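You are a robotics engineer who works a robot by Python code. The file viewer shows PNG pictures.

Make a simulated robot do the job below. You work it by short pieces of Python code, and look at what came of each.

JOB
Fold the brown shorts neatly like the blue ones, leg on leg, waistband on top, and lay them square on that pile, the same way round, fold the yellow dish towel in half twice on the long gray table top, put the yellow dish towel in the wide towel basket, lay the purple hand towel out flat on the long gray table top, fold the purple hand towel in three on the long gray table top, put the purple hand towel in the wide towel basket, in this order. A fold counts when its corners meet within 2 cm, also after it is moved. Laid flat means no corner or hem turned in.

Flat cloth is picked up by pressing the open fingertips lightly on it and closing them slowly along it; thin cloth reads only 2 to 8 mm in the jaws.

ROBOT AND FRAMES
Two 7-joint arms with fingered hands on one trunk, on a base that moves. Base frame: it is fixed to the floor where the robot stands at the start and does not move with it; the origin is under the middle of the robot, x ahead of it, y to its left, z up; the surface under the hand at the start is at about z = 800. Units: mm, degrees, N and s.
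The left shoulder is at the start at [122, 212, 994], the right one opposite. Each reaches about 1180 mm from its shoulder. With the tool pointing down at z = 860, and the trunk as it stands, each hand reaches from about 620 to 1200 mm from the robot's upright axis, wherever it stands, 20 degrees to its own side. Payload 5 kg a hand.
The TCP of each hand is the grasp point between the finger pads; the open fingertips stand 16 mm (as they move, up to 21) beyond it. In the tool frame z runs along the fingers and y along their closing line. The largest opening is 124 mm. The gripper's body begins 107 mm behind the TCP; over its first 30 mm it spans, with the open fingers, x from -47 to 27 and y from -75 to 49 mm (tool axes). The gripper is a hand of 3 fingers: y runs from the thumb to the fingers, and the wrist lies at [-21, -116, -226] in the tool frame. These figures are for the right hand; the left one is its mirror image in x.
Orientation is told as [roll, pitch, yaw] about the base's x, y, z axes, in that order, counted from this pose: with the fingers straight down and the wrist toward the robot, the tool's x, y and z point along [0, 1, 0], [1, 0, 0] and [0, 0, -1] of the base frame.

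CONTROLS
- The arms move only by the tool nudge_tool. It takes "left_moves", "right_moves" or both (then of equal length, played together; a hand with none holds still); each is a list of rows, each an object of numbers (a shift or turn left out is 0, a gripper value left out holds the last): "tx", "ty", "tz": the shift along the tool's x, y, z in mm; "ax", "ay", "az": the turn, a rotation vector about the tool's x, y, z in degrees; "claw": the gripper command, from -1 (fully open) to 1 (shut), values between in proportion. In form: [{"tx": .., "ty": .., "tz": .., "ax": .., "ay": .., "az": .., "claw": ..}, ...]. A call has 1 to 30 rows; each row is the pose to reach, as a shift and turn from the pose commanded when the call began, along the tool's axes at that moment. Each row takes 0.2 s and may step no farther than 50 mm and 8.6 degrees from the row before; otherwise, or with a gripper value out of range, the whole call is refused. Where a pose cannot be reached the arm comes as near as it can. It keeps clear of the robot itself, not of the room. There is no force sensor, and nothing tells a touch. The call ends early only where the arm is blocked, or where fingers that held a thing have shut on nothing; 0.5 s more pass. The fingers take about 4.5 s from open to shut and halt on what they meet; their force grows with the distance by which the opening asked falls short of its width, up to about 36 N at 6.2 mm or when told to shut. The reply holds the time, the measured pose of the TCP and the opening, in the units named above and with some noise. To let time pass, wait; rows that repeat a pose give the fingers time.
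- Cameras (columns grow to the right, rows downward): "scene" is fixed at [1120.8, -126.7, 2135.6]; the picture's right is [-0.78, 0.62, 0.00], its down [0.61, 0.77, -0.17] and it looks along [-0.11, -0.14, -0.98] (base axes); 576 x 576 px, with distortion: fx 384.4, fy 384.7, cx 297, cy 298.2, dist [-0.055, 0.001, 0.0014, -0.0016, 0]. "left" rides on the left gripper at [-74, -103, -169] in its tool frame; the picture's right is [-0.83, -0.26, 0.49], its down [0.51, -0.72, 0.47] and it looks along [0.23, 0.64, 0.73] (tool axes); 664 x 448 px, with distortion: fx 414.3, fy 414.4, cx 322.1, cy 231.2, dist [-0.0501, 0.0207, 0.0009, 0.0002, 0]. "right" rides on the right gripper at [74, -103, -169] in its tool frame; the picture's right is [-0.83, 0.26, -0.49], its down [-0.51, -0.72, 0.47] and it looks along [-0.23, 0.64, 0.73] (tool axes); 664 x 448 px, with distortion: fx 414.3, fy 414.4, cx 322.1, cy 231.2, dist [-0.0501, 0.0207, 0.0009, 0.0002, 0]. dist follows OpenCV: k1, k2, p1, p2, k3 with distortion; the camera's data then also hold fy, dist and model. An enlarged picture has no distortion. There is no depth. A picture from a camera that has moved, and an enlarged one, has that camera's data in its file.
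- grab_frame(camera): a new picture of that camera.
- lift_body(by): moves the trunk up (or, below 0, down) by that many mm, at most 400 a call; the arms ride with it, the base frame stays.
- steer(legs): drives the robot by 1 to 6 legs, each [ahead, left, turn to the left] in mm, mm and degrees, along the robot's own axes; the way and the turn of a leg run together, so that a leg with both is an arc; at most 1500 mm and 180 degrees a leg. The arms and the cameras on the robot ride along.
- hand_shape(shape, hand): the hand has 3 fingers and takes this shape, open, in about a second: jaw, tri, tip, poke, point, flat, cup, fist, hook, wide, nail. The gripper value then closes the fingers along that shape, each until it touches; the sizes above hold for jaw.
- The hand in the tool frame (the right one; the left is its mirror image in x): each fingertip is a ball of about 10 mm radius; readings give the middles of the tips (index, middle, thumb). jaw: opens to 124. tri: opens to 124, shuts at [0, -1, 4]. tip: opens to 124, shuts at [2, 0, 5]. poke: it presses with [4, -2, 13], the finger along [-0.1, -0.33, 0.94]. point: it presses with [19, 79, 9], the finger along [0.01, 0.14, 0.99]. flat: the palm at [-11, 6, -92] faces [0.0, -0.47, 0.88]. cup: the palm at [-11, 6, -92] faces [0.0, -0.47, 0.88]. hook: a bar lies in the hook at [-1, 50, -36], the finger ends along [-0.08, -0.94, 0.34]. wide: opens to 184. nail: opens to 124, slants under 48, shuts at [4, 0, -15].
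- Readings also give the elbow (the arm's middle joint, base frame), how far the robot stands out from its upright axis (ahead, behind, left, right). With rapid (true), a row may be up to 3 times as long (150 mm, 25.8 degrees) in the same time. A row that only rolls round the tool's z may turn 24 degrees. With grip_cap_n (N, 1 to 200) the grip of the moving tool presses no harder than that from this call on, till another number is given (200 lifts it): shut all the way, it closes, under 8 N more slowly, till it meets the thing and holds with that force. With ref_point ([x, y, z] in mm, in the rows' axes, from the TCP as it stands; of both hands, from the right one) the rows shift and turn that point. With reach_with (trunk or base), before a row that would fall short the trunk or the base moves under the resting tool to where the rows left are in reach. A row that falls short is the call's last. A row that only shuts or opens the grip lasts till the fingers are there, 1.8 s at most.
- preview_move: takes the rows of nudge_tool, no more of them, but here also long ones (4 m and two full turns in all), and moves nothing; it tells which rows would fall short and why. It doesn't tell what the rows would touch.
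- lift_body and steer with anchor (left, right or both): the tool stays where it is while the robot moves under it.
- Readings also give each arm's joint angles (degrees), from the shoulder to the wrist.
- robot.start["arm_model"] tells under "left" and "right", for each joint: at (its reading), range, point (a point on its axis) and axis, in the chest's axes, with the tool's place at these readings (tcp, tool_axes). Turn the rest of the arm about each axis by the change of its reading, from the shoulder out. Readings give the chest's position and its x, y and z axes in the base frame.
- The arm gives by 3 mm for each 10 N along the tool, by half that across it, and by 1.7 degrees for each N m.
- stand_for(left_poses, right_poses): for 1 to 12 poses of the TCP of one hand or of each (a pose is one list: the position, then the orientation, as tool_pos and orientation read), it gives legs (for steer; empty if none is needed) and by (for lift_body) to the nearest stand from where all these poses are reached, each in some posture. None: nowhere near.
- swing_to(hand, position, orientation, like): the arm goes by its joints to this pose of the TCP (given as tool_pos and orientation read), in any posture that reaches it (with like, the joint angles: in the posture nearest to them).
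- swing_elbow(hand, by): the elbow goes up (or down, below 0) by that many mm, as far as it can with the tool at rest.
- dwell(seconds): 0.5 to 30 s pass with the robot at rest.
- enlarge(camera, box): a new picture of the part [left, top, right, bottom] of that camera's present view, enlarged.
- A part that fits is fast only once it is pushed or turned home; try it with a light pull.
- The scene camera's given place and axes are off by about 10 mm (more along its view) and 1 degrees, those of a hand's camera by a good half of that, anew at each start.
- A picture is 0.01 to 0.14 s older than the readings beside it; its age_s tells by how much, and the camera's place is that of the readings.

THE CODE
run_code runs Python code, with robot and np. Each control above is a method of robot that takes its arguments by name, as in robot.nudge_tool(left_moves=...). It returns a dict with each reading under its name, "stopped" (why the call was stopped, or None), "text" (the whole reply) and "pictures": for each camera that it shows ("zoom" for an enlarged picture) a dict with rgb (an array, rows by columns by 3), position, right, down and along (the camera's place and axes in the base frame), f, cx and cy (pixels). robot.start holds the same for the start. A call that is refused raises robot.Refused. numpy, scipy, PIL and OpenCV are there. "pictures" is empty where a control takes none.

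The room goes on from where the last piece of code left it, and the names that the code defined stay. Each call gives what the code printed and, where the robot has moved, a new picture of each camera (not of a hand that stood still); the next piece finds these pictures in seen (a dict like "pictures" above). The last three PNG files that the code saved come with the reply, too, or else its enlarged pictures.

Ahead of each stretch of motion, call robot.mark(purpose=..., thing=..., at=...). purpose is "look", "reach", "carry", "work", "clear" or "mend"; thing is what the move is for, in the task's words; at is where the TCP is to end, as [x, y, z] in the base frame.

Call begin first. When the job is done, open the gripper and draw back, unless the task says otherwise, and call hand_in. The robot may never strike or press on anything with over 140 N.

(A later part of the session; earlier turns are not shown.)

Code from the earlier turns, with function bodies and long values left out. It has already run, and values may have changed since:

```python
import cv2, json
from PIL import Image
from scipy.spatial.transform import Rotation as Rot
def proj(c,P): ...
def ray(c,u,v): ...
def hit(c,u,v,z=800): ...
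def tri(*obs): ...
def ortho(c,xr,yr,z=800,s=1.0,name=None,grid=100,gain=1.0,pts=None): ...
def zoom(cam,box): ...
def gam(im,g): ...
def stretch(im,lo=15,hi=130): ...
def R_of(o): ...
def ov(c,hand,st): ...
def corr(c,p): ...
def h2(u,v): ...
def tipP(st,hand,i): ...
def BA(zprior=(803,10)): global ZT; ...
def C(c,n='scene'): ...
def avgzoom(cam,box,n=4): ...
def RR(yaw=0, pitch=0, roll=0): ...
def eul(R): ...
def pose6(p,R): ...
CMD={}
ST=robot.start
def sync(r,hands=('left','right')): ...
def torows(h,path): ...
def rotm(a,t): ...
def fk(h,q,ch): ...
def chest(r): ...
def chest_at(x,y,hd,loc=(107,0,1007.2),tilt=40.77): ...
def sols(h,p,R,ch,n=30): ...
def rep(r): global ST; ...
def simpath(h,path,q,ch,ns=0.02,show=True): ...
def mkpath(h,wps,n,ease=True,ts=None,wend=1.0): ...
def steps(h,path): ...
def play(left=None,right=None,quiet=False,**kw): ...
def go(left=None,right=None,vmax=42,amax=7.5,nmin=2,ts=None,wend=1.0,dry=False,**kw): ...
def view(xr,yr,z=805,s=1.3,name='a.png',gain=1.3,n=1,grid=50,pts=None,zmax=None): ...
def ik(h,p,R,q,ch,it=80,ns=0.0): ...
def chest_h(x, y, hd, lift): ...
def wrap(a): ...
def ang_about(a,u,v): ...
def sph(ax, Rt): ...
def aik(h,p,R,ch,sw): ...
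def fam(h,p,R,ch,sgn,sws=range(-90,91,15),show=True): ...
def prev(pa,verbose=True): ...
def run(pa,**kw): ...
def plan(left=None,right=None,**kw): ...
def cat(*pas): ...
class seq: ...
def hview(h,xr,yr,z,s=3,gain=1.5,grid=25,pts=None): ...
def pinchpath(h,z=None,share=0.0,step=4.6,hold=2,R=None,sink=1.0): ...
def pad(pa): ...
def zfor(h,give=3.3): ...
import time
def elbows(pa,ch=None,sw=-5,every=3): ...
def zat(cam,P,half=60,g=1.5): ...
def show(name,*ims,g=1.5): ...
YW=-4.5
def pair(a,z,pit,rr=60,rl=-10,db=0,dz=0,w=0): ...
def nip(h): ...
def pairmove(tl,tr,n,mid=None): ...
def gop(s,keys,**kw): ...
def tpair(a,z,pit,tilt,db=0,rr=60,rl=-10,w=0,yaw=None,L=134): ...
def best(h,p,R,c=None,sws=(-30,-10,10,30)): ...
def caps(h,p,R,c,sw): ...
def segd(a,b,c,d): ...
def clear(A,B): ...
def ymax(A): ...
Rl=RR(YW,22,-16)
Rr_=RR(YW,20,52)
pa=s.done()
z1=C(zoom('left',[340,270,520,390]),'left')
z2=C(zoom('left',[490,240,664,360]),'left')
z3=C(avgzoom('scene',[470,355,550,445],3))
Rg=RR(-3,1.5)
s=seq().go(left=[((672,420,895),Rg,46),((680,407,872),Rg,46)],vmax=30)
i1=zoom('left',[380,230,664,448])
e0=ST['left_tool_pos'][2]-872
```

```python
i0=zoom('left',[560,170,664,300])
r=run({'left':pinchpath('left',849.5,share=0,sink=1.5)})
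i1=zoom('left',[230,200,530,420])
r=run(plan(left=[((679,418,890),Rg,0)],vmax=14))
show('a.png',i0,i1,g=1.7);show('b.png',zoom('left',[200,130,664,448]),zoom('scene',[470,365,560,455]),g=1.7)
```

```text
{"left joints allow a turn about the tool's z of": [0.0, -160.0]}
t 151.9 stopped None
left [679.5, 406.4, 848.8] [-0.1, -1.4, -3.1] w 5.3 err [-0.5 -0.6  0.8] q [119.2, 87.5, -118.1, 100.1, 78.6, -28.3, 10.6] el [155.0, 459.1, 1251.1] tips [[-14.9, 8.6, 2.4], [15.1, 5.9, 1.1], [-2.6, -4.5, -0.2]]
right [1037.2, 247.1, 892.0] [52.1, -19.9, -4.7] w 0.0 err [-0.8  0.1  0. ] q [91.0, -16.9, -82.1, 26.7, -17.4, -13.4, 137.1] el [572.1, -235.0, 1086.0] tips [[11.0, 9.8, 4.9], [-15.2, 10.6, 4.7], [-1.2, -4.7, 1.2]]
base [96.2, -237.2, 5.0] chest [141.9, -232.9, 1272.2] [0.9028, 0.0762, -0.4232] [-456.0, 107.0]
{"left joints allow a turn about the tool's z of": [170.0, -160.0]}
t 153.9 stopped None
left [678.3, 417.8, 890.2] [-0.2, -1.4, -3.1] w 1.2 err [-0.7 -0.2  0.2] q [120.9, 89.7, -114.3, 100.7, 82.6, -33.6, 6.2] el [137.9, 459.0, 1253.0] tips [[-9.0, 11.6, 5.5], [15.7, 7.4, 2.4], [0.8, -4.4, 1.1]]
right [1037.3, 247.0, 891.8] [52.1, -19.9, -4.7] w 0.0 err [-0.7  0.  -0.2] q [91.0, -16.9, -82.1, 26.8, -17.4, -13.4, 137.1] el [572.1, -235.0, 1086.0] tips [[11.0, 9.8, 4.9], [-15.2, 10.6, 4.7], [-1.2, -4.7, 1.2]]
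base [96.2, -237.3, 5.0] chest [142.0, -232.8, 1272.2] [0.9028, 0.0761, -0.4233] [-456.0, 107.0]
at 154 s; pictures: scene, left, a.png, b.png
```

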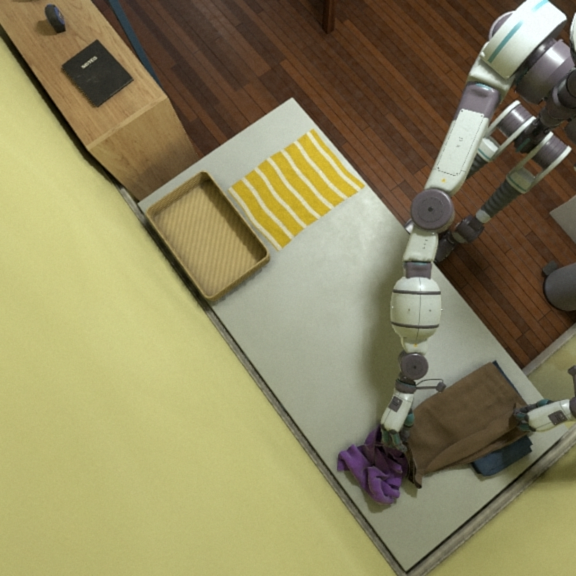

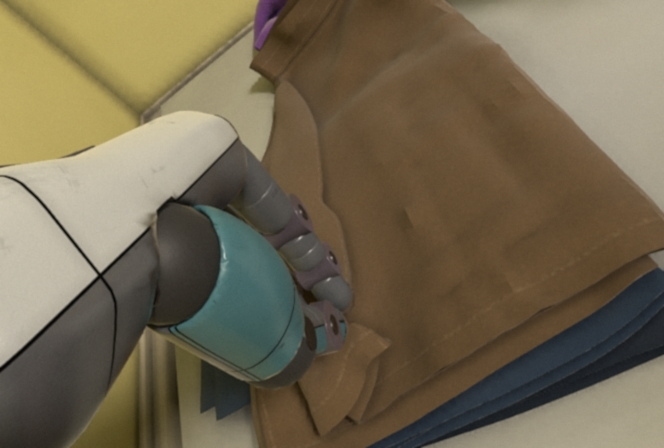

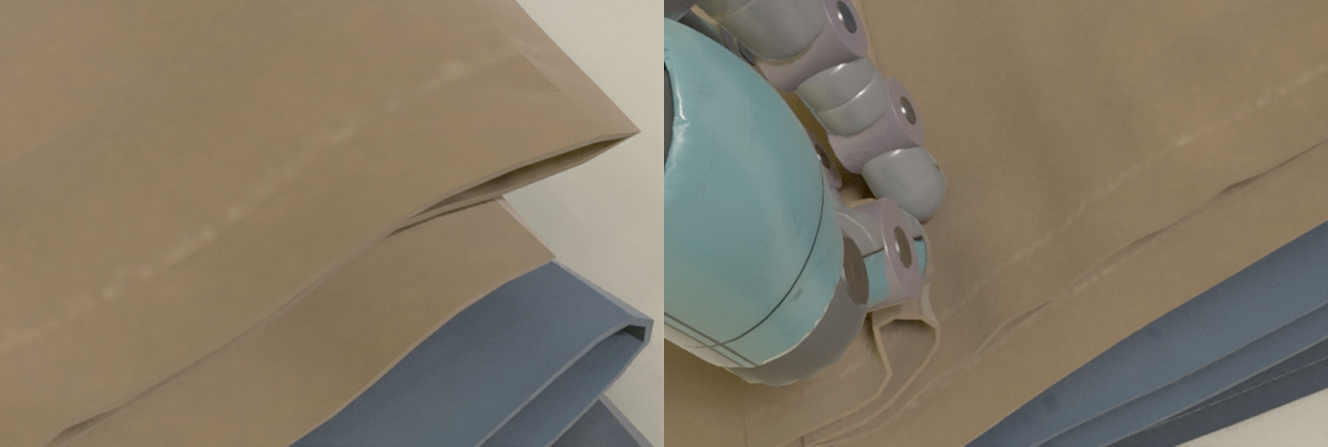

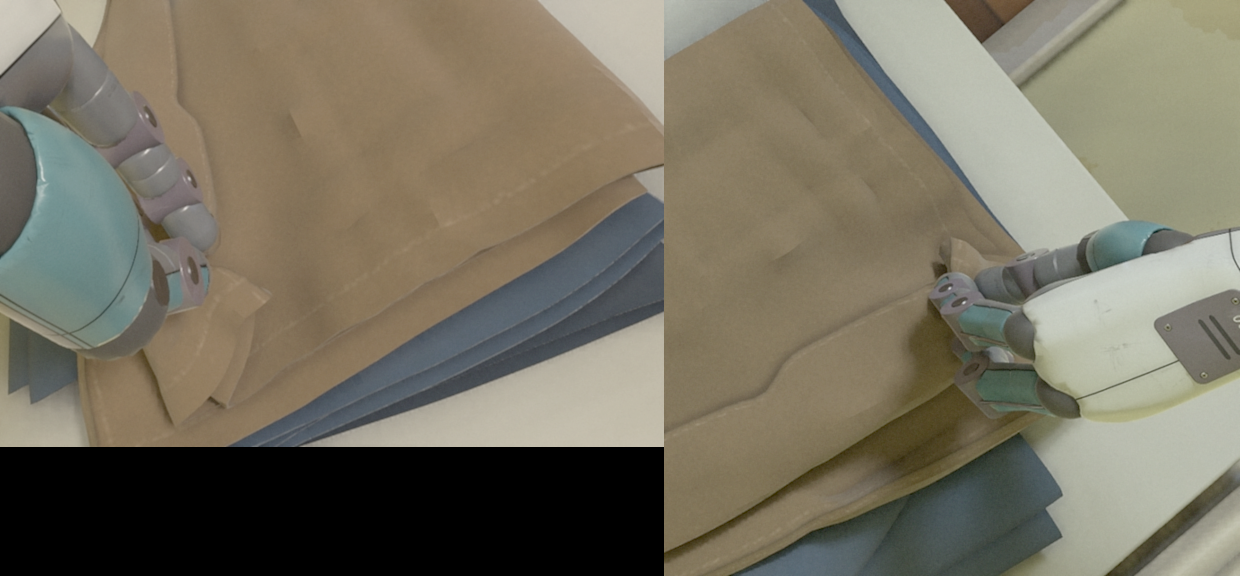

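```python
pa=plan(left=[((662,462,922),RR(5,0,0),0),((658,512,900),RR(15,0,3),0),((664,535,868),RR(20,0,5),0)],vmax=20)
elbows(pa);r=run(pa)
v=view((530,1130),(150,620),z=835,s=1.7,gain=1.6)
```

```text
left (margin, elbow y) [(43, 447), (44, 449), (47, 447), (50, 444), (50, 444)]
{"left joints allow a turn about the tool's z of": [170.0, -160.0]}
t 156.7 stopped None
left [665.2, 533.7, 869.7] [5.0, -0.1, 20.1] w 1.0 err [ 1.2 -1.3  1.7] q [116.1, 89.2, -111.7, 93.7, 62.6, -38.1, 34.5] el [141.8, 458.9, 1251.0] tips [[-9.0, 11.6, 5.5], [15.8, 6.7, 4.8], [0.8, -4.4, 1.1]]
right [1036.4, 248.1, 892.0] [52.2, -19.8, -4.7] w 0.0 err [-1.6  1.1  0. ] q [91.0, -17.0, -82.1, 26.8, -17.3, -13.5, 137.1] el [572.1, -233.9, 1086.0] tips [[11.0, 9.8, 4.9], [-15.2, 10.6, 4.7], [-1.2, -4.7, 1.2]]
base [96.2, -237.3, 5.0] chest [142.0, -233.0, 1272.2] [0.9028, 0.0762, -0.4232] [-456.0, 107.0]
at 157 s; pictures: scene, left, a.png
```

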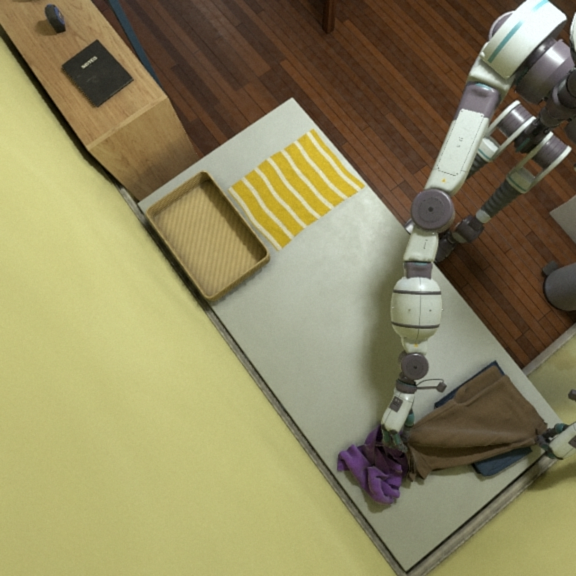

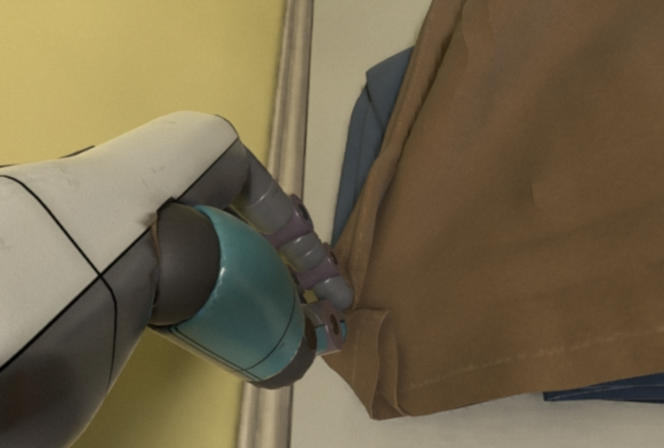

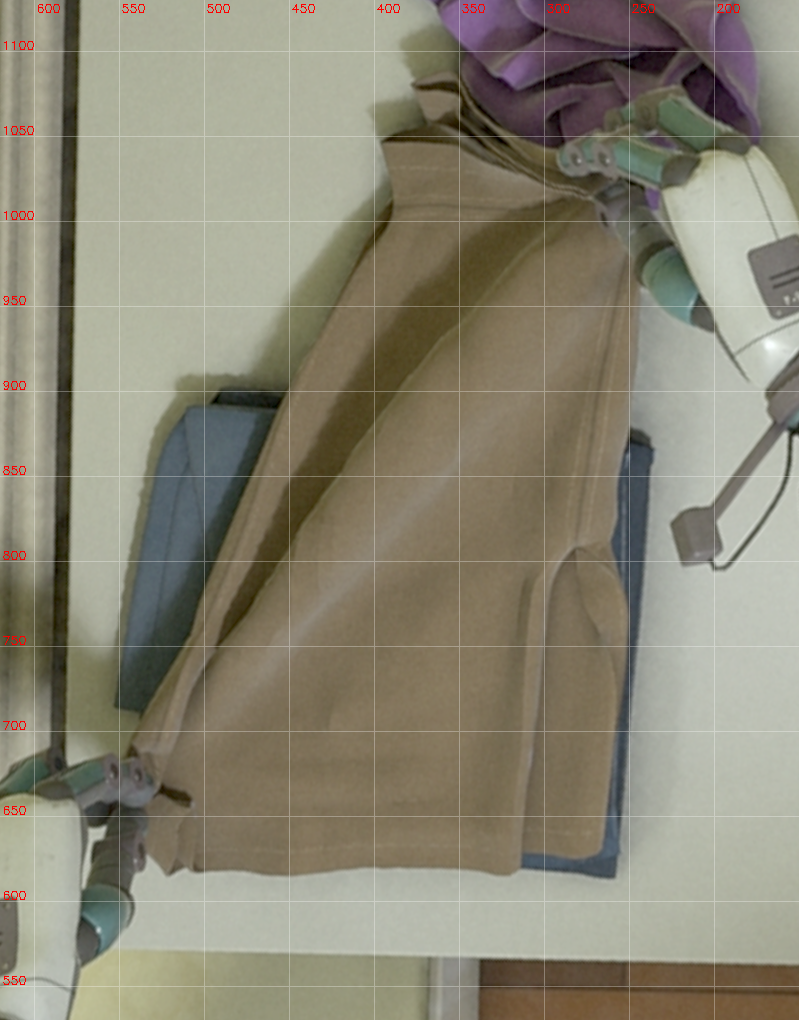

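```python
print({h:CMD[h][0] for h in CMD})
robot.mark(purpose='mend',thing='brown shorts',at=[800,-70,1365])
s=seq().go(left=[((664,532,870),RR(20,0,5),28)],nmin=5)
s.go(left=[((655,505,950),RR(12,0,0),45),((600,440,1080),RR(0,5,-5),70)],right=[((1010,250,960),RR(YW,17,50),0),((930,235,1080),RR(YW,12,45),0)],vmax=40)
s.go(left=[((600,400,1230),RR(0,10,-15),85),((650,300,1300),RR(0,8,-30),90),((780,140,1330),RR(0,0,-45),90)],right=[((850,200,1300),RR(0,10,40),0),((810,100,1400),RR(0,8,35),0),((800,-70,1365),RR(0,5,30),0)],vmax=40)
pa=s.done();elbows(pa)
ch=chest(ST);cl=[]
for i in range(0,len(pa['left']),2):
    A=caps('left',*pa['left'][i][:2],ch,0);B=caps('right',*pa['right'][i][:2],ch,-10);cl.append((int(clear(A,B)),int(ymax(A))))
print(cl)
if min(c[0] for c in cl)>30 and max(c[1] for c in cl)<585:
    r=run(pa);time.sleep(2)
    za=C(zoom('scene',[340,260,520,440]));zl=C(robot.grab_frame(camera='left')['pictures']['left'],'left');zr=C(robot.grab_frame(camera='right')['pictures']['right'],'right')
    show('a.png',za,g=1.8);show('b.png',zl,zr,g=1.7)
```

```text
{'left': array([664., 535., 868.]), 'right': array([1038.,  247.,  892.])}
left (margin, elbow y) [(50, 444), (50, 444), (47, 448), (35, 451), (35, 444), (36, 444), (37, 441), (38, 441), (38, 448), (38, 451), (39, 445), (33, 437), (33, 437)]
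right (margin, elbow y) [(5, -233), (5, -233), (11, -272), (17, -323), (21, -352), (22, -359), (23, -371), (25, -387), (29, -424), (37, -490), (36, -559), (37, -613), (37, -613)]
[(255, 579), (255, 578), (255, 577), (267, 579), (275, 579), (279, 569), (275, 560), (271, 565), (264, 567), (256, 563), (246, 556), (202, 536), (172, 521), (155, 524), (141, 524), (137, 521), (140, 515)]
{"left joints allow a turn about the tool's z of": [130.0, -150.0], "right joints allow a turn about the tool's z of": [110.0, -230.0]}
{"left joints allow a turn about the tool's z of": [130.0, -140.0], "right joints allow a turn about the tool's z of": [130.0, -230.0]}
t 167.6 stopped None
left [780.6, 137.9, 1330.4] [-44.8, 0.0, 0.0] w 90.6 err [ 0.6 -2.1  0.4] q [136.9, 73.0, -91.1, 98.7, 120.0, -56.6, 35.2] el [266.1, 438.9, 1329.1] tips [[-9.0, 53.9, 6.2], [15.6, 54.4, 5.5], [0.9, -56.0, 3.9]]
right [800.7, -71.9, 1364.8] [29.9, -5.0, 0.2] w 0.0 err [ 0.7 -1.9 -0.2] q [132.3, 30.3, -76.4, 106.0, 71.1, -75.5, 93.5] el [602.9, -618.2, 1400.0] tips [[11.0, 9.8, 4.9], [-15.1, 11.5, 6.0], [-1.2, -4.7, 1.2]]
base [96.2, -237.3, 5.0] chest [142.2, -233.3, 1272.5] [0.903, 0.0762, -0.4229] [-456.0, 107.0]
at 171 s; pictures: scene, right, left, a.png, b.png
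```

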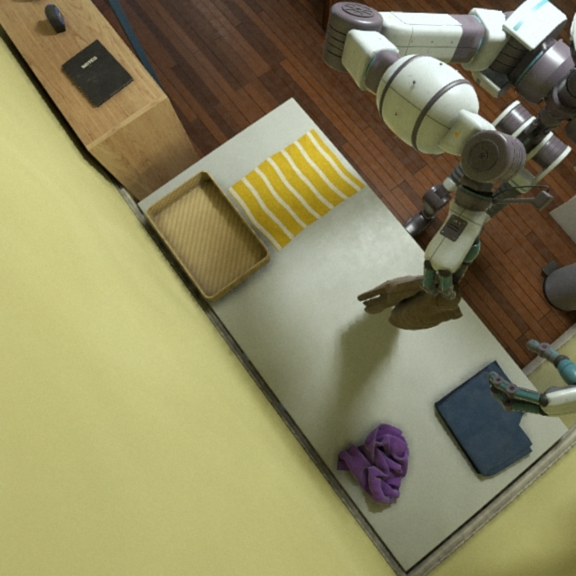

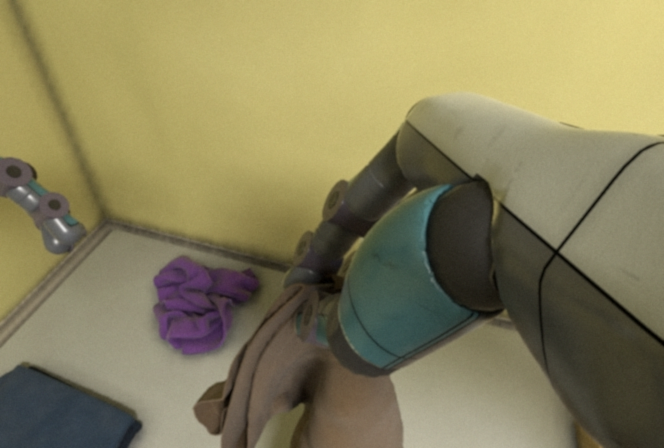

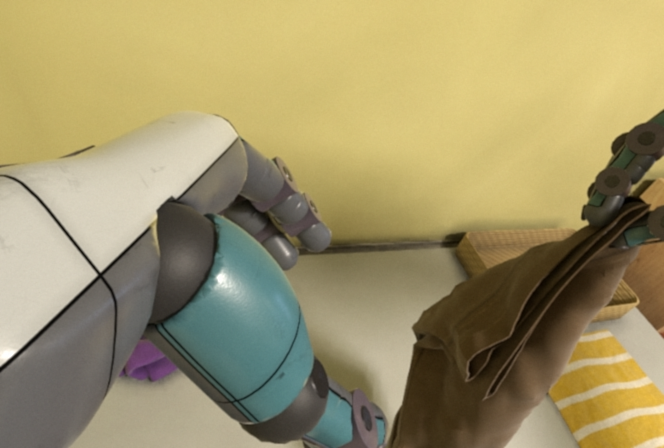

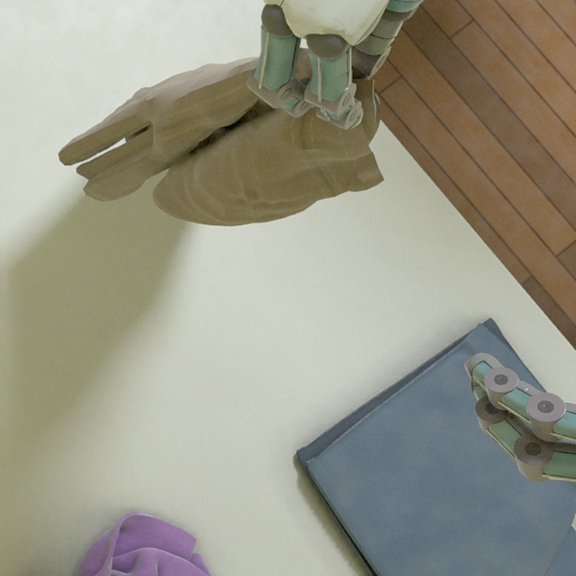

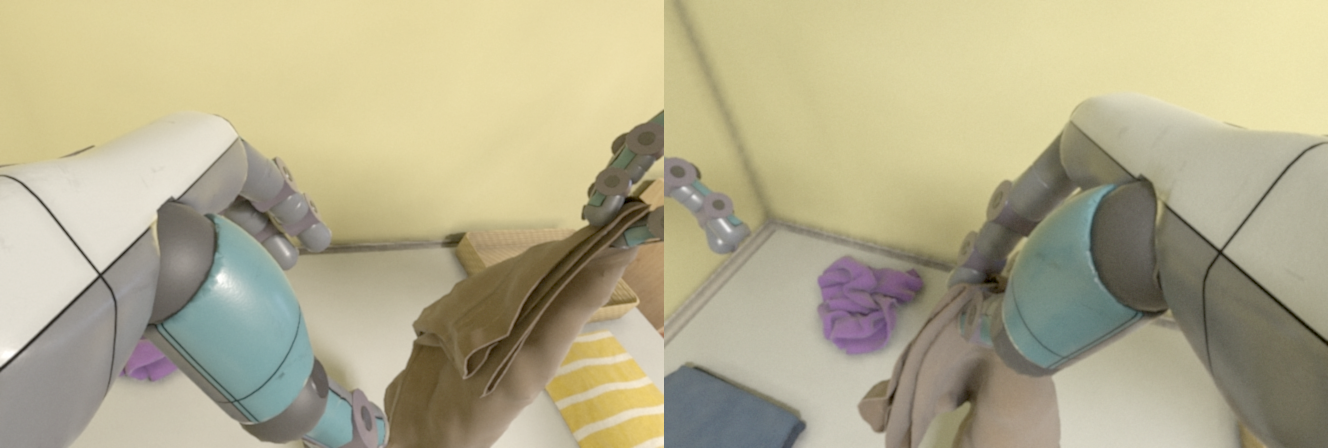

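```python
def curvetri(c1,pts1,c2,pts2):
    pts2=np.array(pts2,float);t=np.linspace(0,len(pts2)-1,200);dense=np.stack([np.interp(t,np.arange(len(pts2)),pts2[:,k]) for k in (0,1)],1)
    for p in pts1:
        res=[tri((c1,*p),(c2,*q)) for q in dense];i=int(np.argmin([a[1][0] for a in res]));print(p,dense[i].round(),res[i][0].round(),res[i][1], 'from nip',np.linalg.norm(res[i][0]-nip('right')).round())
zl2=C(zoom('left',[400,180,664,420]),'left');zr2=C(zoom('right',[170,260,420,448]),'right')
show('b.png',zl2,zr2,g=1.9);print(nip('right'))
curvetri(zr,[(290,293),(268,320),(250,350),(238,385),(228,420)],zl,[(640,205),(600,240),(560,278),(535,315),(515,350),(490,393)])
print(tri((zl,467,380),(za,383,180)))
```

```text
[ 800.23  -68.5  1362.41]
(290, 293) [623. 220.] [ 795.  -56. 1380.] [0.1, 0.1] from nip 22.0
(268, 320) [590. 250.] [ 792.  -45. 1356.] [0.0, 0.0] from nip 26.0
(250, 350) [557. 283.] [ 787.  -34. 1328.] [0.0, 0.0] from nip 50.0
(238, 385) [533. 319.] [ 778.  -28. 1299.] [0.1, 0.1] from nip 79.0
(228, 420) [511. 356.] [ 767.  -22. 1267.] [0.1, 0.1] from nip 111.0
(array([ 766.18,   11.63, 1246.33]), [3.5, 3.5])
at 174 s; pictures: b.png
```

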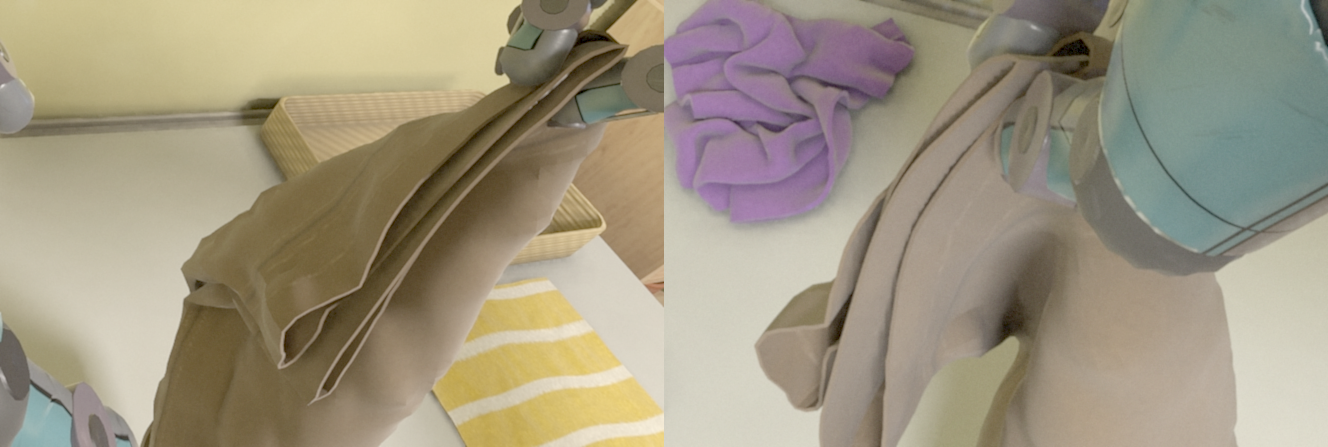

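```python
robot.mark(purpose='mend',thing='brown shorts',at=[800,-46,1314])
Rl=RR(25,0,-65);G=np.array([800,-46,1314.])
s=seq().go(left=[(G-65*Rl[:,2],Rl,78),(G,Rl,66)],vmax=35)
r=run(s.done(),quiet=True);i1=zoom('left',[200,130,560,448])
r=run(plan(left=[(G,Rl,0)],nmin=14))
show('b.png',i1,zoom('left',[200,130,560,448]),g=1.8);show('a.png',zoom('right',[150,230,420,448]),g=1.8)
```

```text
{"left joints allow a turn about the tool's z of": [360.0, -140.0]}
{"left joints allow a turn about the tool's z of": [360.0, -140.0]}
t 183.9 stopped None
left [799.4, -47.2, 1315.6] [-64.8, -0.1, 24.9] w 3.7 err [-0.6 -1.2  1.6] q [135.6, 67.4, -96.2, 124.4, 58.6, -37.3, 122.7] el [309.9, 422.9, 1337.1] tips [[-9.8, 12.8, 4.9], [16.1, 11.3, 3.1], [1.7, -4.9, 1.0]]
right [800.6, -70.6, 1364.1] [29.8, -5.0, 0.2] w 0.0 err [ 0.6 -0.6 -0.9] q [132.3, 30.2, -76.4, 105.9, 71.1, -75.5, 93.5] el [603.0, -616.8, 1400.0] tips [[11.0, 9.8, 4.9], [-15.1, 11.5, 6.0], [-1.2, -4.7, 1.2]]
base [96.2, -237.3, 5.0] chest [141.9, -232.9, 1272.4] [0.903, 0.0762, -0.4229] [-456.0, 107.0]
at 185 s; pictures: scene, left, b.png, a.png
```

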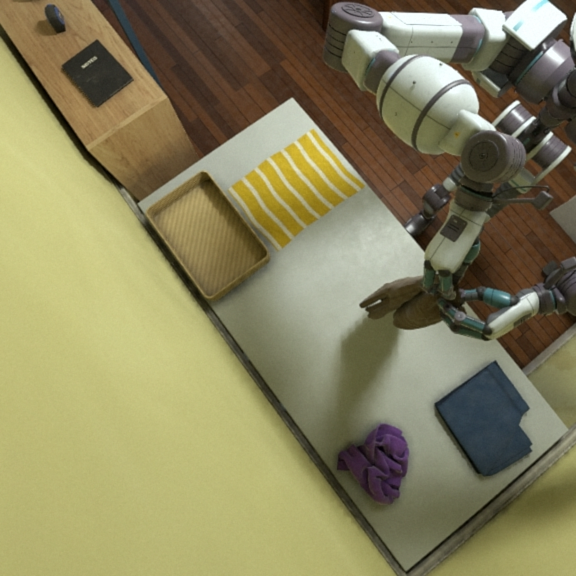

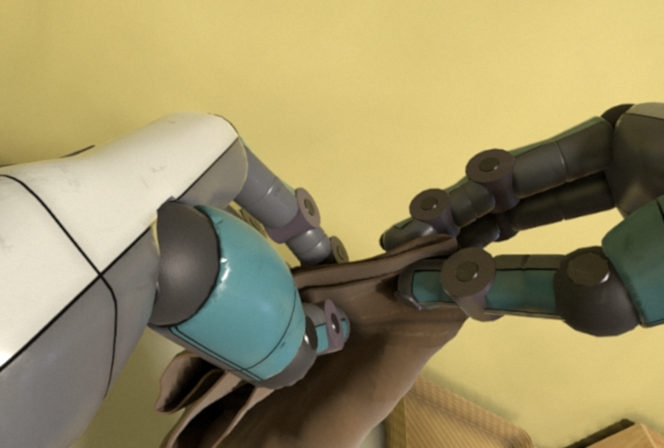

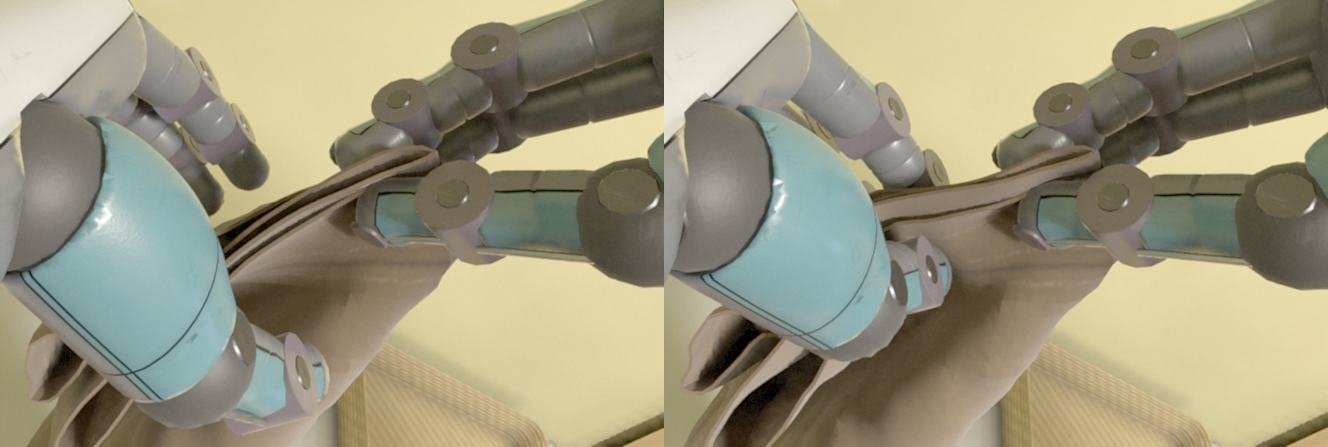

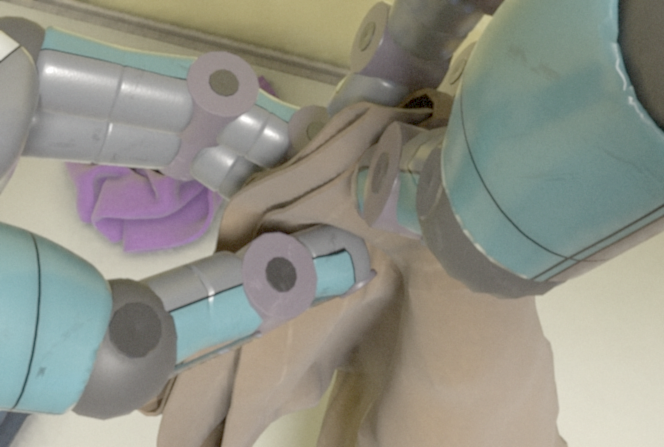

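```python
robot.mark(purpose='reach',thing='brown shorts',at=[800,-190,1080])
p0,R0_,_=CMD['right']
s=seq().go(right=[(p0,R0_,22)],nmin=4)
s.go(left=[((800,-35,1316),RR(22,0,-60),0),((800,-10,1325),RR(12,0,-42),0),((800,0,1330),RR(5,0,-30),0)],right=[(p0-50*R0_[:,2]+[0,-15,0],RR(0,5,35),40),((800,-200,1310),RR(0,3,50),62),((795,-190,1090),RR(0,0,68),84)],vmax=40,ts=[.25,.55,1])
r=run(s.done());time.sleep(2)
za=C(zoom('scene',[340,260,500,420]));zl=C(robot.grab_frame(camera='left')['pictures']['left'],'left');zr=C(robot.grab_frame(camera='right')['pictures']['right'],'right')
show('a.png',za,g=1.8);show('b.png',zl,zr,g=1.7)
```

```text
{"left joints allow a turn about the tool's z of": [190.0, -150.0], "right joints allow a turn about the tool's z of": [160.0, -360.0]}
t 191.9 stopped None
left [799.5, -0.4, 1330.7] [-30.1, 0.1, 5.1] w 1.0 err [-0.5 -0.4  0.7] q [146.3, 59.7, -98.1, 107.3, 97.7, -58.9, 61.8] el [343.0, 393.0, 1400.7] tips [[-9.8, 12.8, 4.9], [14.8, 11.1, 4.6], [1.4, -4.9, 0.9]]
right [794.8, -190.2, 1090.3] [68.2, 0.1, 0.2] w 82.2 err [-0.2 -0.2  0.3] q [85.7, 56.3, -69.6, 121.2, 39.7, -26.2, 112.7] el [471.0, -797.9, 1131.0] tips [[7.8, 50.7, 4.8], [-16.4, 51.2, 5.5], [-0.5, -51.6, 3.5]]
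base [96.2, -237.2, 5.0] chest [141.8, -232.6, 1272.3] [0.9029, 0.0761, -0.423] [-456.0, 107.0]
at 193 s; pictures: scene, right, left, a.png, b.png
```

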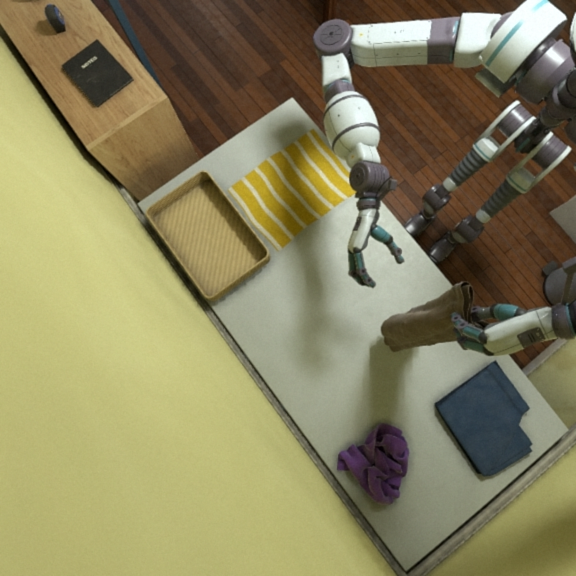

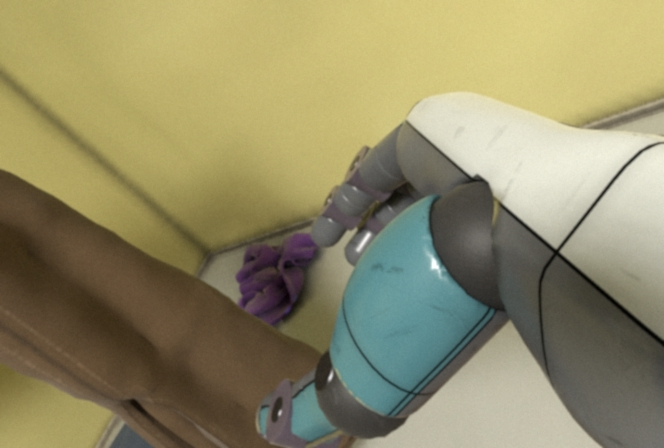

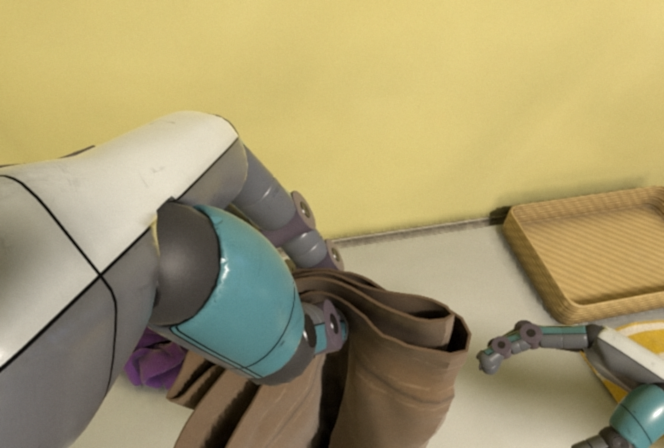

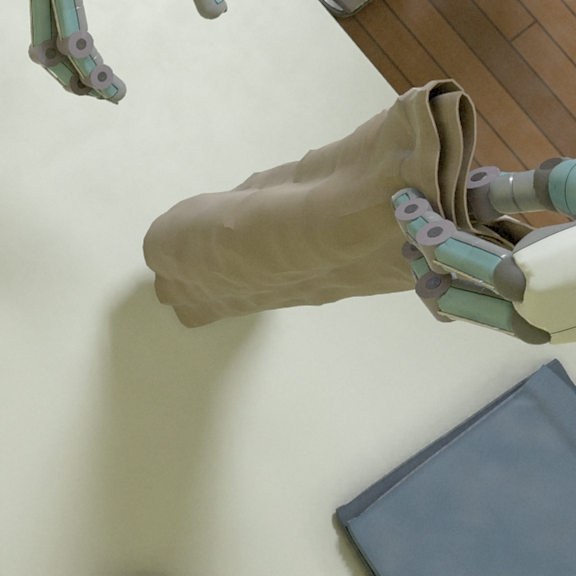

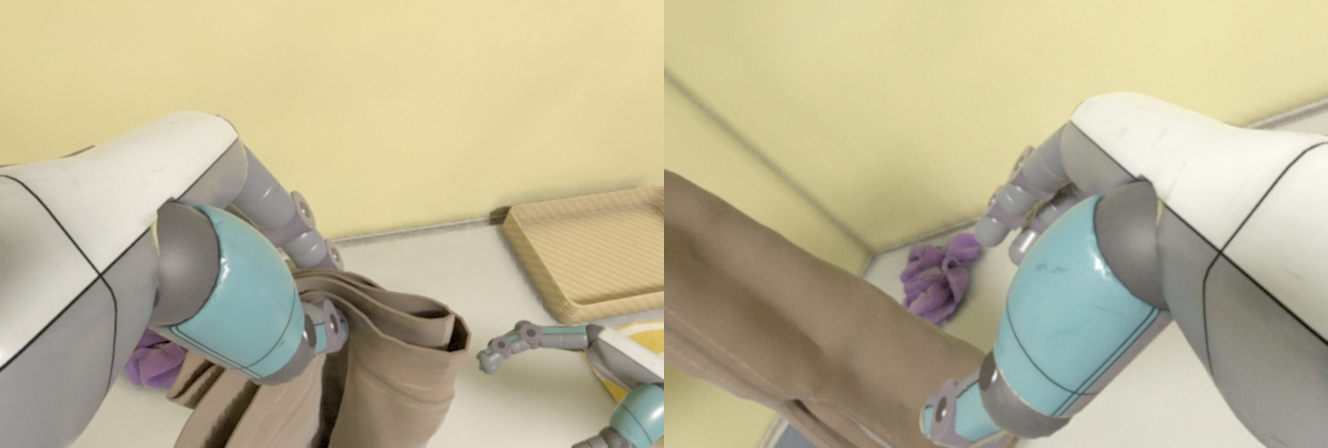

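```python
ch=chest(ST);zrA=C(zoom('right',[0,260,300,448]),'right');nipA=nip('left').copy()
for yaw,rol in [(60,-30),(75,-30),(75,-45),(85,-40)]: print(yaw,rol,best('left',(800,0,1330),RR(yaw,0,rol),sws=(-10,10,25)))
pa=plan(left=[((800,0,1330),RR(72,0,-35),0)],amax=5.5)
r=run(pa);time.sleep(3)
za=C(zoom('scene',[350,260,500,400]));zrB=C(zoom('right',[0,130,400,448]),'right')
show('a.png',za,g=1.8);show('b.png',zrA,zrB,g=1.9)
```

```text
60 -30 ([(-10, 6), (10, 18), (25, 11)], (array([ 151.,   49., -101.,  116.,   72.,  -92.,  129.]), array([ 394.,  338., 1461.])))
75 -30 ([(-10, -6), (10, 9), (25, 7)], (array([ 147.,   43.,  -97.,  114.,   72., -106.,  142.]), array([ 433.,  308., 1459.])))
75 -45 ([(-10, 0), (10, 15), (25, 5)], (array([ 147.,   48.,  -98.,  122.,   61., -100.,  153.]), array([ 413.,  333., 1444.])))
85 -40 ([(-10, -11), (10, 3), (25, 9)], (array([ 145.,   42.,  -95.,  117.,   66., -111.,  157.]), array([ 447.,  301., 1448.])))
{"left joints allow a turn about the tool's z of": [110.0, -30.0]}
t 196.6 stopped None
left [799.6, -1.3, 1330.9] [-34.8, 0.0, 71.9] w 0.8 err [-0.4 -1.3  0.9] q [151.9, 45.5, -102.2, 117.4, 70.4, -98.2, 144.1] el [407.1, 319.8, 1474.0] tips [[-9.8, 12.8, 4.9], [14.8, 11.1, 4.6], [2.1, -4.4, 0.2]]
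right [795.0, -190.6, 1090.5] [68.2, 0.1, 0.1] w 83.8 err [ 0.  -0.6  0.5] q [85.8, 56.3, -69.6, 121.3, 39.8, -26.3, 112.7] el [471.0, -797.9, 1131.0] tips [[7.8, 50.7, 4.8], [-16.4, 51.2, 5.5], [0.2, -52.6, 4.4]]
base [96.2, -237.3, 5.0] chest [142.1, -233.2, 1272.0] [0.9026, 0.0763, -0.4236] [-456.0, 107.0]
at 198 s; pictures: scene, left, a.png, b.png
```

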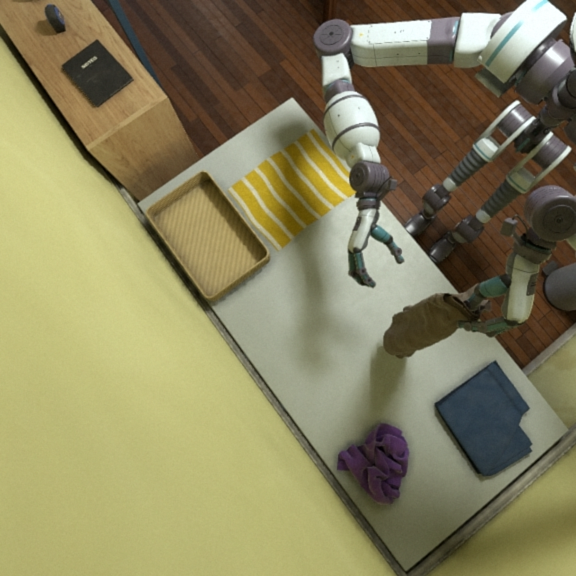

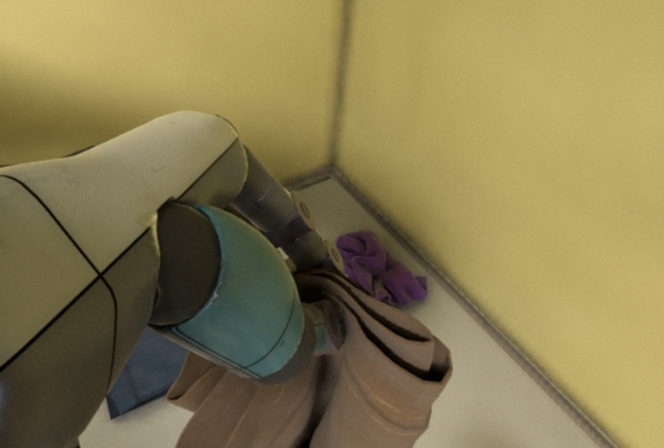

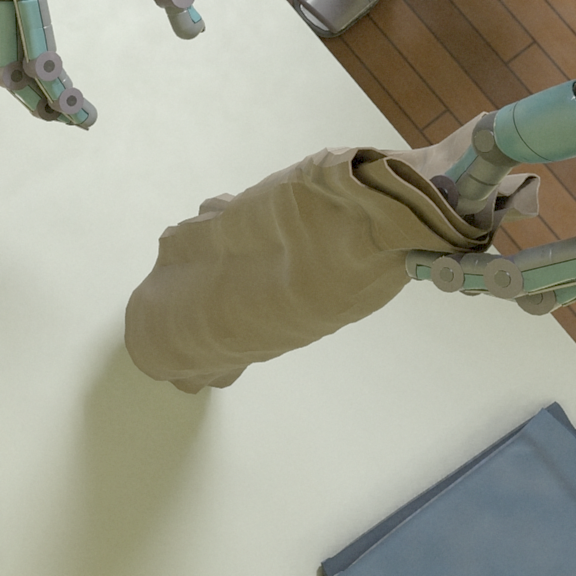

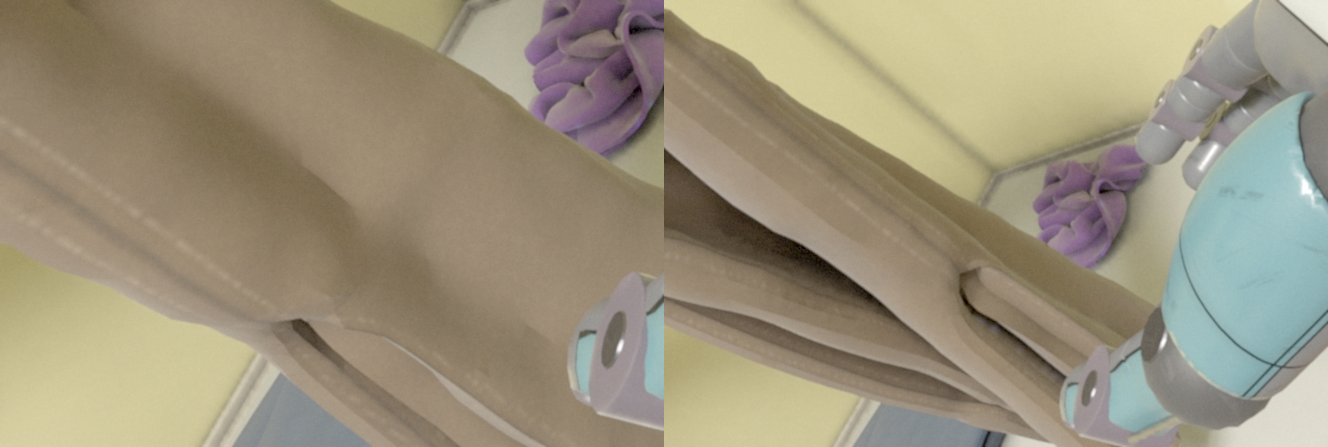

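```python
def rotcam(c,P0,P1,deg):
    Rz=Rot.from_euler('z',deg,degrees=True).as_matrix();d=dict(c)
    d['position']=P1+Rz@(np.array(c['position'])-P0)
    for k in('right','down','along'): d[k]=Rz@np.array(c[k])
    return d
cA=rotcam(zrA,nipA,nip('left'),67)
print('crotch',tri((zrB,298,276),(cA,285,321)))
def nip0(h): return nip(h)
curvetri(zrB,[(60,75),(150,160),(230,228),(298,276)],za,[(352,150),(325,150),(290,168),(240,195),(200,215),(165,232),(155,268)])
curvetri(zrB,[(60,75),(150,160),(230,228)],cA,[(0,150),(100,215),(200,275),(285,321)])
print('seams');curvetri(zrB,[(0,255),(120,292),(240,340)],za,[(500,110),(470,120),(430,148),(380,150),(260,185),(215,195),(200,205)])
```

```text
crotch (array([ 801.45,  -56.02, 1085.57]), [1.4, 1.4])
(60, 75) [280. 173.] [ 806.  -69. 1227.] [0.1, 0.1] from nip 182.0
(150, 160) [266. 181.] [ 800.  -67. 1181.] [0.1, 0.1] from nip 151.0
(230, 228) [251. 189.] [ 797.  -67. 1135.] [0.1, 0.1] from nip 129.0
(298, 276) [235. 198.] [ 796.  -67. 1092.] [0.1, 0.1] from nip 120.0
(60, 75) [  0. 150.] [ 813.  -62. 1205.] [22.3, 22.3] from nip 172.0
(150, 160) [  8. 155.] [ 805.  -55. 1179.] [0.1, 0.1] from nip 160.0
(230, 228) [155. 248.] [ 801.  -56. 1131.] [0.0, 0.0] from nip 138.0
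seams
(0, 255) [360. 156.] [ 746.  -43. 1195.] [0.4, 0.4] from nip 186.0
(120, 292) [324. 166.] [ 754.  -49. 1153.] [0.2, 0.2] from nip 158.0
(240, 340) [284. 178.] [ 760.  -56. 1097.] [0.2, 0.2] from nip 136.0
at 198 s; pictures: none, as the robot has not moved
```

```python
Rr_=RR(0,0,76)
s=seq().go(right=[((810,-105,1150),Rr_,52),((810,-30,1150),Rr_,46)],vmax=25,nmin=8)
r=run(s.done(),quiet=True);i1=zoom('right',[130,170,480,448])
s=seq().go(right=[((803,-28,1148),Rr_,16)],nmin=6).go(right=[((803,-18,1052),Rr_,16)],vmax=22)
r=run(s.done());show('b.png',i1,zoom('right',[130,170,480,448]),g=1.9)
show('a.png',zoom('scene',[350,260,500,400]),g=1.8)
```

```text
{"right joints allow a turn about the tool's z of": [150.0, -360.0]}
{"right joints allow a turn about the tool's z of": [120.0, -360.0]}
t 204.2 stopped None
left [799.8, -0.6, 1330.7] [-35.1, 0.1, 71.8] w 0.7 err [-0.2 -0.6  0.7] q [151.9, 45.7, -102.1, 117.5, 70.3, -98.0, 144.2] el [406.8, 320.9, 1472.9] tips [[-9.8, 12.0, 4.7], [14.8, 11.1, 4.6], [2.4, -5.7, 1.8]]
right [803.4, -18.2, 1052.1] [75.9, 0.0, 0.1] w 15.4 err [ 0.4 -0.2  0.1] q [75.5, 33.2, -64.5, 111.9, 18.5, -31.1, 122.7] el [528.0, -648.9, 1009.0] tips [[9.1, 15.4, 4.8], [-16.0, 16.6, 3.8], [0.6, -16.0, 3.7]]
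base [96.2, -237.3, 5.0] chest [142.4, -232.6, 1271.9] [0.9024, 0.0761, -0.4241] [-456.0, 107.0]
at 205 s; pictures: scene, right, b.png, a.png
```

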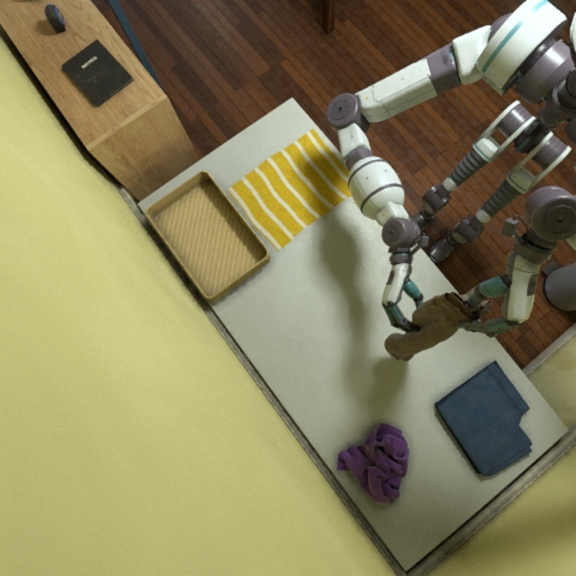

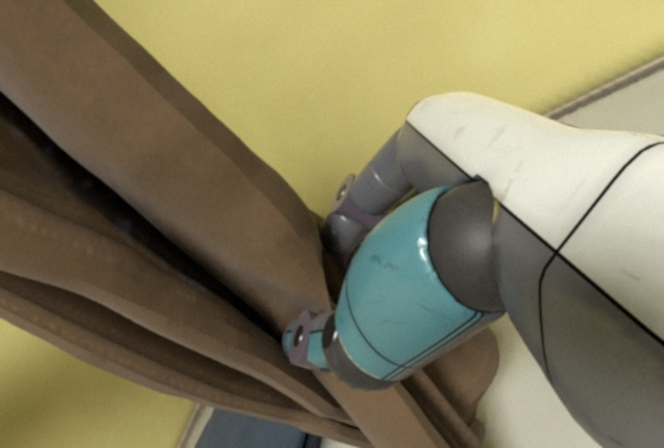

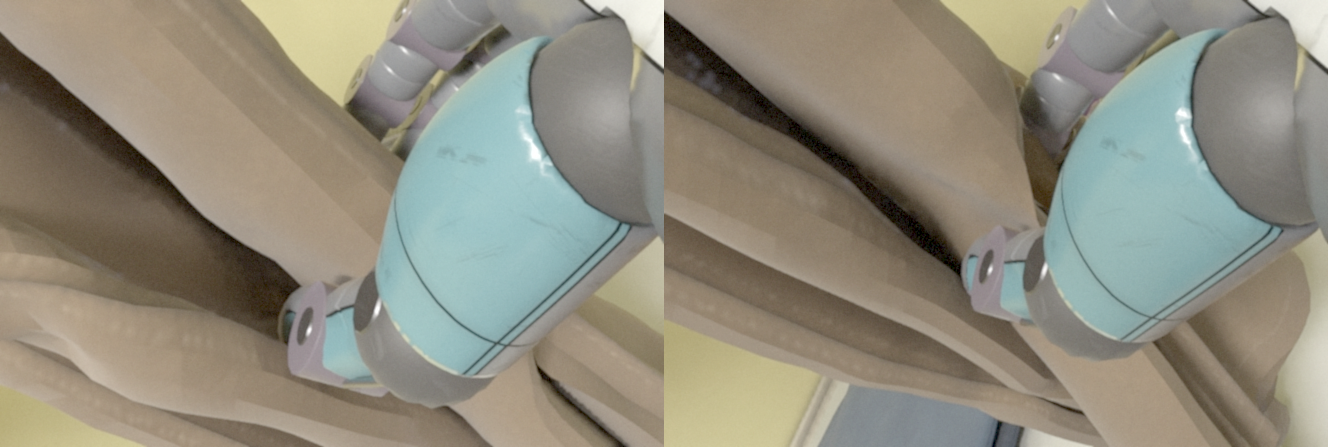

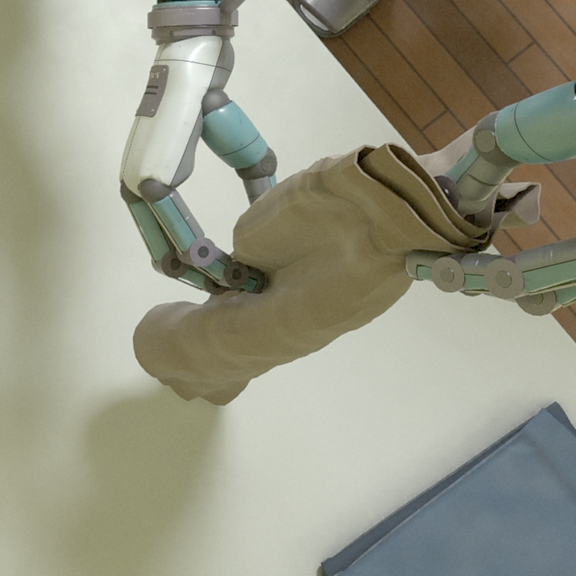

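```python
robot.mark(purpose='work',thing='brown shorts',at=[1030,-90,1165])
r=run(plan(right=[((803,-13,1052),Rr_,0)],nmin=5),quiet=True);print(r['right_grip_width'],r['right_fingertips'],np.linalg.norm(nip('left')-nip('right')))
dd=np.array([np.cos(np.radians(40)),np.sin(np.radians(40)),0])
def cpair(off,z,pit,dzl=0,w=0):
    pl=np.array([697,2,z+dzl])+off*dd;pr=np.array([866,-225,z])+off*dd
    Rl=RR(40,pit,-55);Rr=RR(35,pit,0)
    return (pl-3*Rl[:,2],Rl,w),(pr-3*Rr[:,2],Rr,w)
tl,tr=cpair(210,1160,15,15)
pa=pairmove(tl,tr,16,mid=(0,0,25));print([steps(h,pa[h]) for h in pa]);elbows(pa)
ch=chest(ST);print([int(clear(caps('left',*pa['left'][i][:2],ch,10),caps('right',*pa['right'][i][:2],ch,-10))) for i in range(0,16,2)])
r=run(pa);time.sleep(2)
za=C(zoom('scene',[280,260,460,420]));show('a.png',cv2.resize(gam(za['rgb'],1.9),None,fx=1.5,fy=1.5,interpolation=cv2.INTER_CUBIC))
```

```text
{"right joints allow a turn about the tool's z of": [120.0, -360.0]}
5.0 [[10.4, 11.6, 4.0], [-15.5, 9.6, 3.6], [1.3, -5.6, 2.7]] 276.43693936412103
[(np.float64(20.73169203661125), np.float64(3.3676681918442526)), (np.float64(22.73038260959757), np.float64(6.307647268132347))]
left (margin, elbow y) [(4, 331), (14, 368), (20, 408), (19, 434), (21, 444), (24, 445), (24, 445)]
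right (margin, elbow y) [(16, -667), (37, -670), (45, -659), (54, -629), (50, -590), (46, -561), (46, -561)]
[194, 192, 192, 195, 200, 207, 212, 215]
{"left joints allow a turn about the tool's z of": [40.0, -110.0], "right joints allow a turn about the tool's z of": [130.0, -80.0]}
t 211.7 stopped None
left [856.0, 137.4, 1177.4] [-55.1, -15.1, 40.1] w 0.7 err [ 0.1 -1.2  0.7] q [130.6, 75.2, -108.8, 119.6, 22.3, -36.9, 131.9] el [256.0, 445.0, 1294.1] tips [[-10.3, 12.3, 4.7], [14.8, 11.1, 4.6], [1.4, -5.2, 2.3]]
right [1027.2, -89.8, 1162.6] [0.0, -15.2, 35.3] w 1.2 err [ 1.   0.7 -0.3] q [131.7, 22.4, -106.3, 77.2, 78.9, -37.3, 36.6] el [628.1, -555.0, 1384.9] tips [[12.7, 12.4, 5.1], [-14.1, 10.0, 4.3], [2.1, -3.9, 0.9]]
base [96.2, -237.2, 5.0] chest [142.4, -232.6, 1272.5] [0.9028, 0.0761, -0.4233] [-456.0, 107.0]
at 214 s; pictures: scene, right, left, a.png
```

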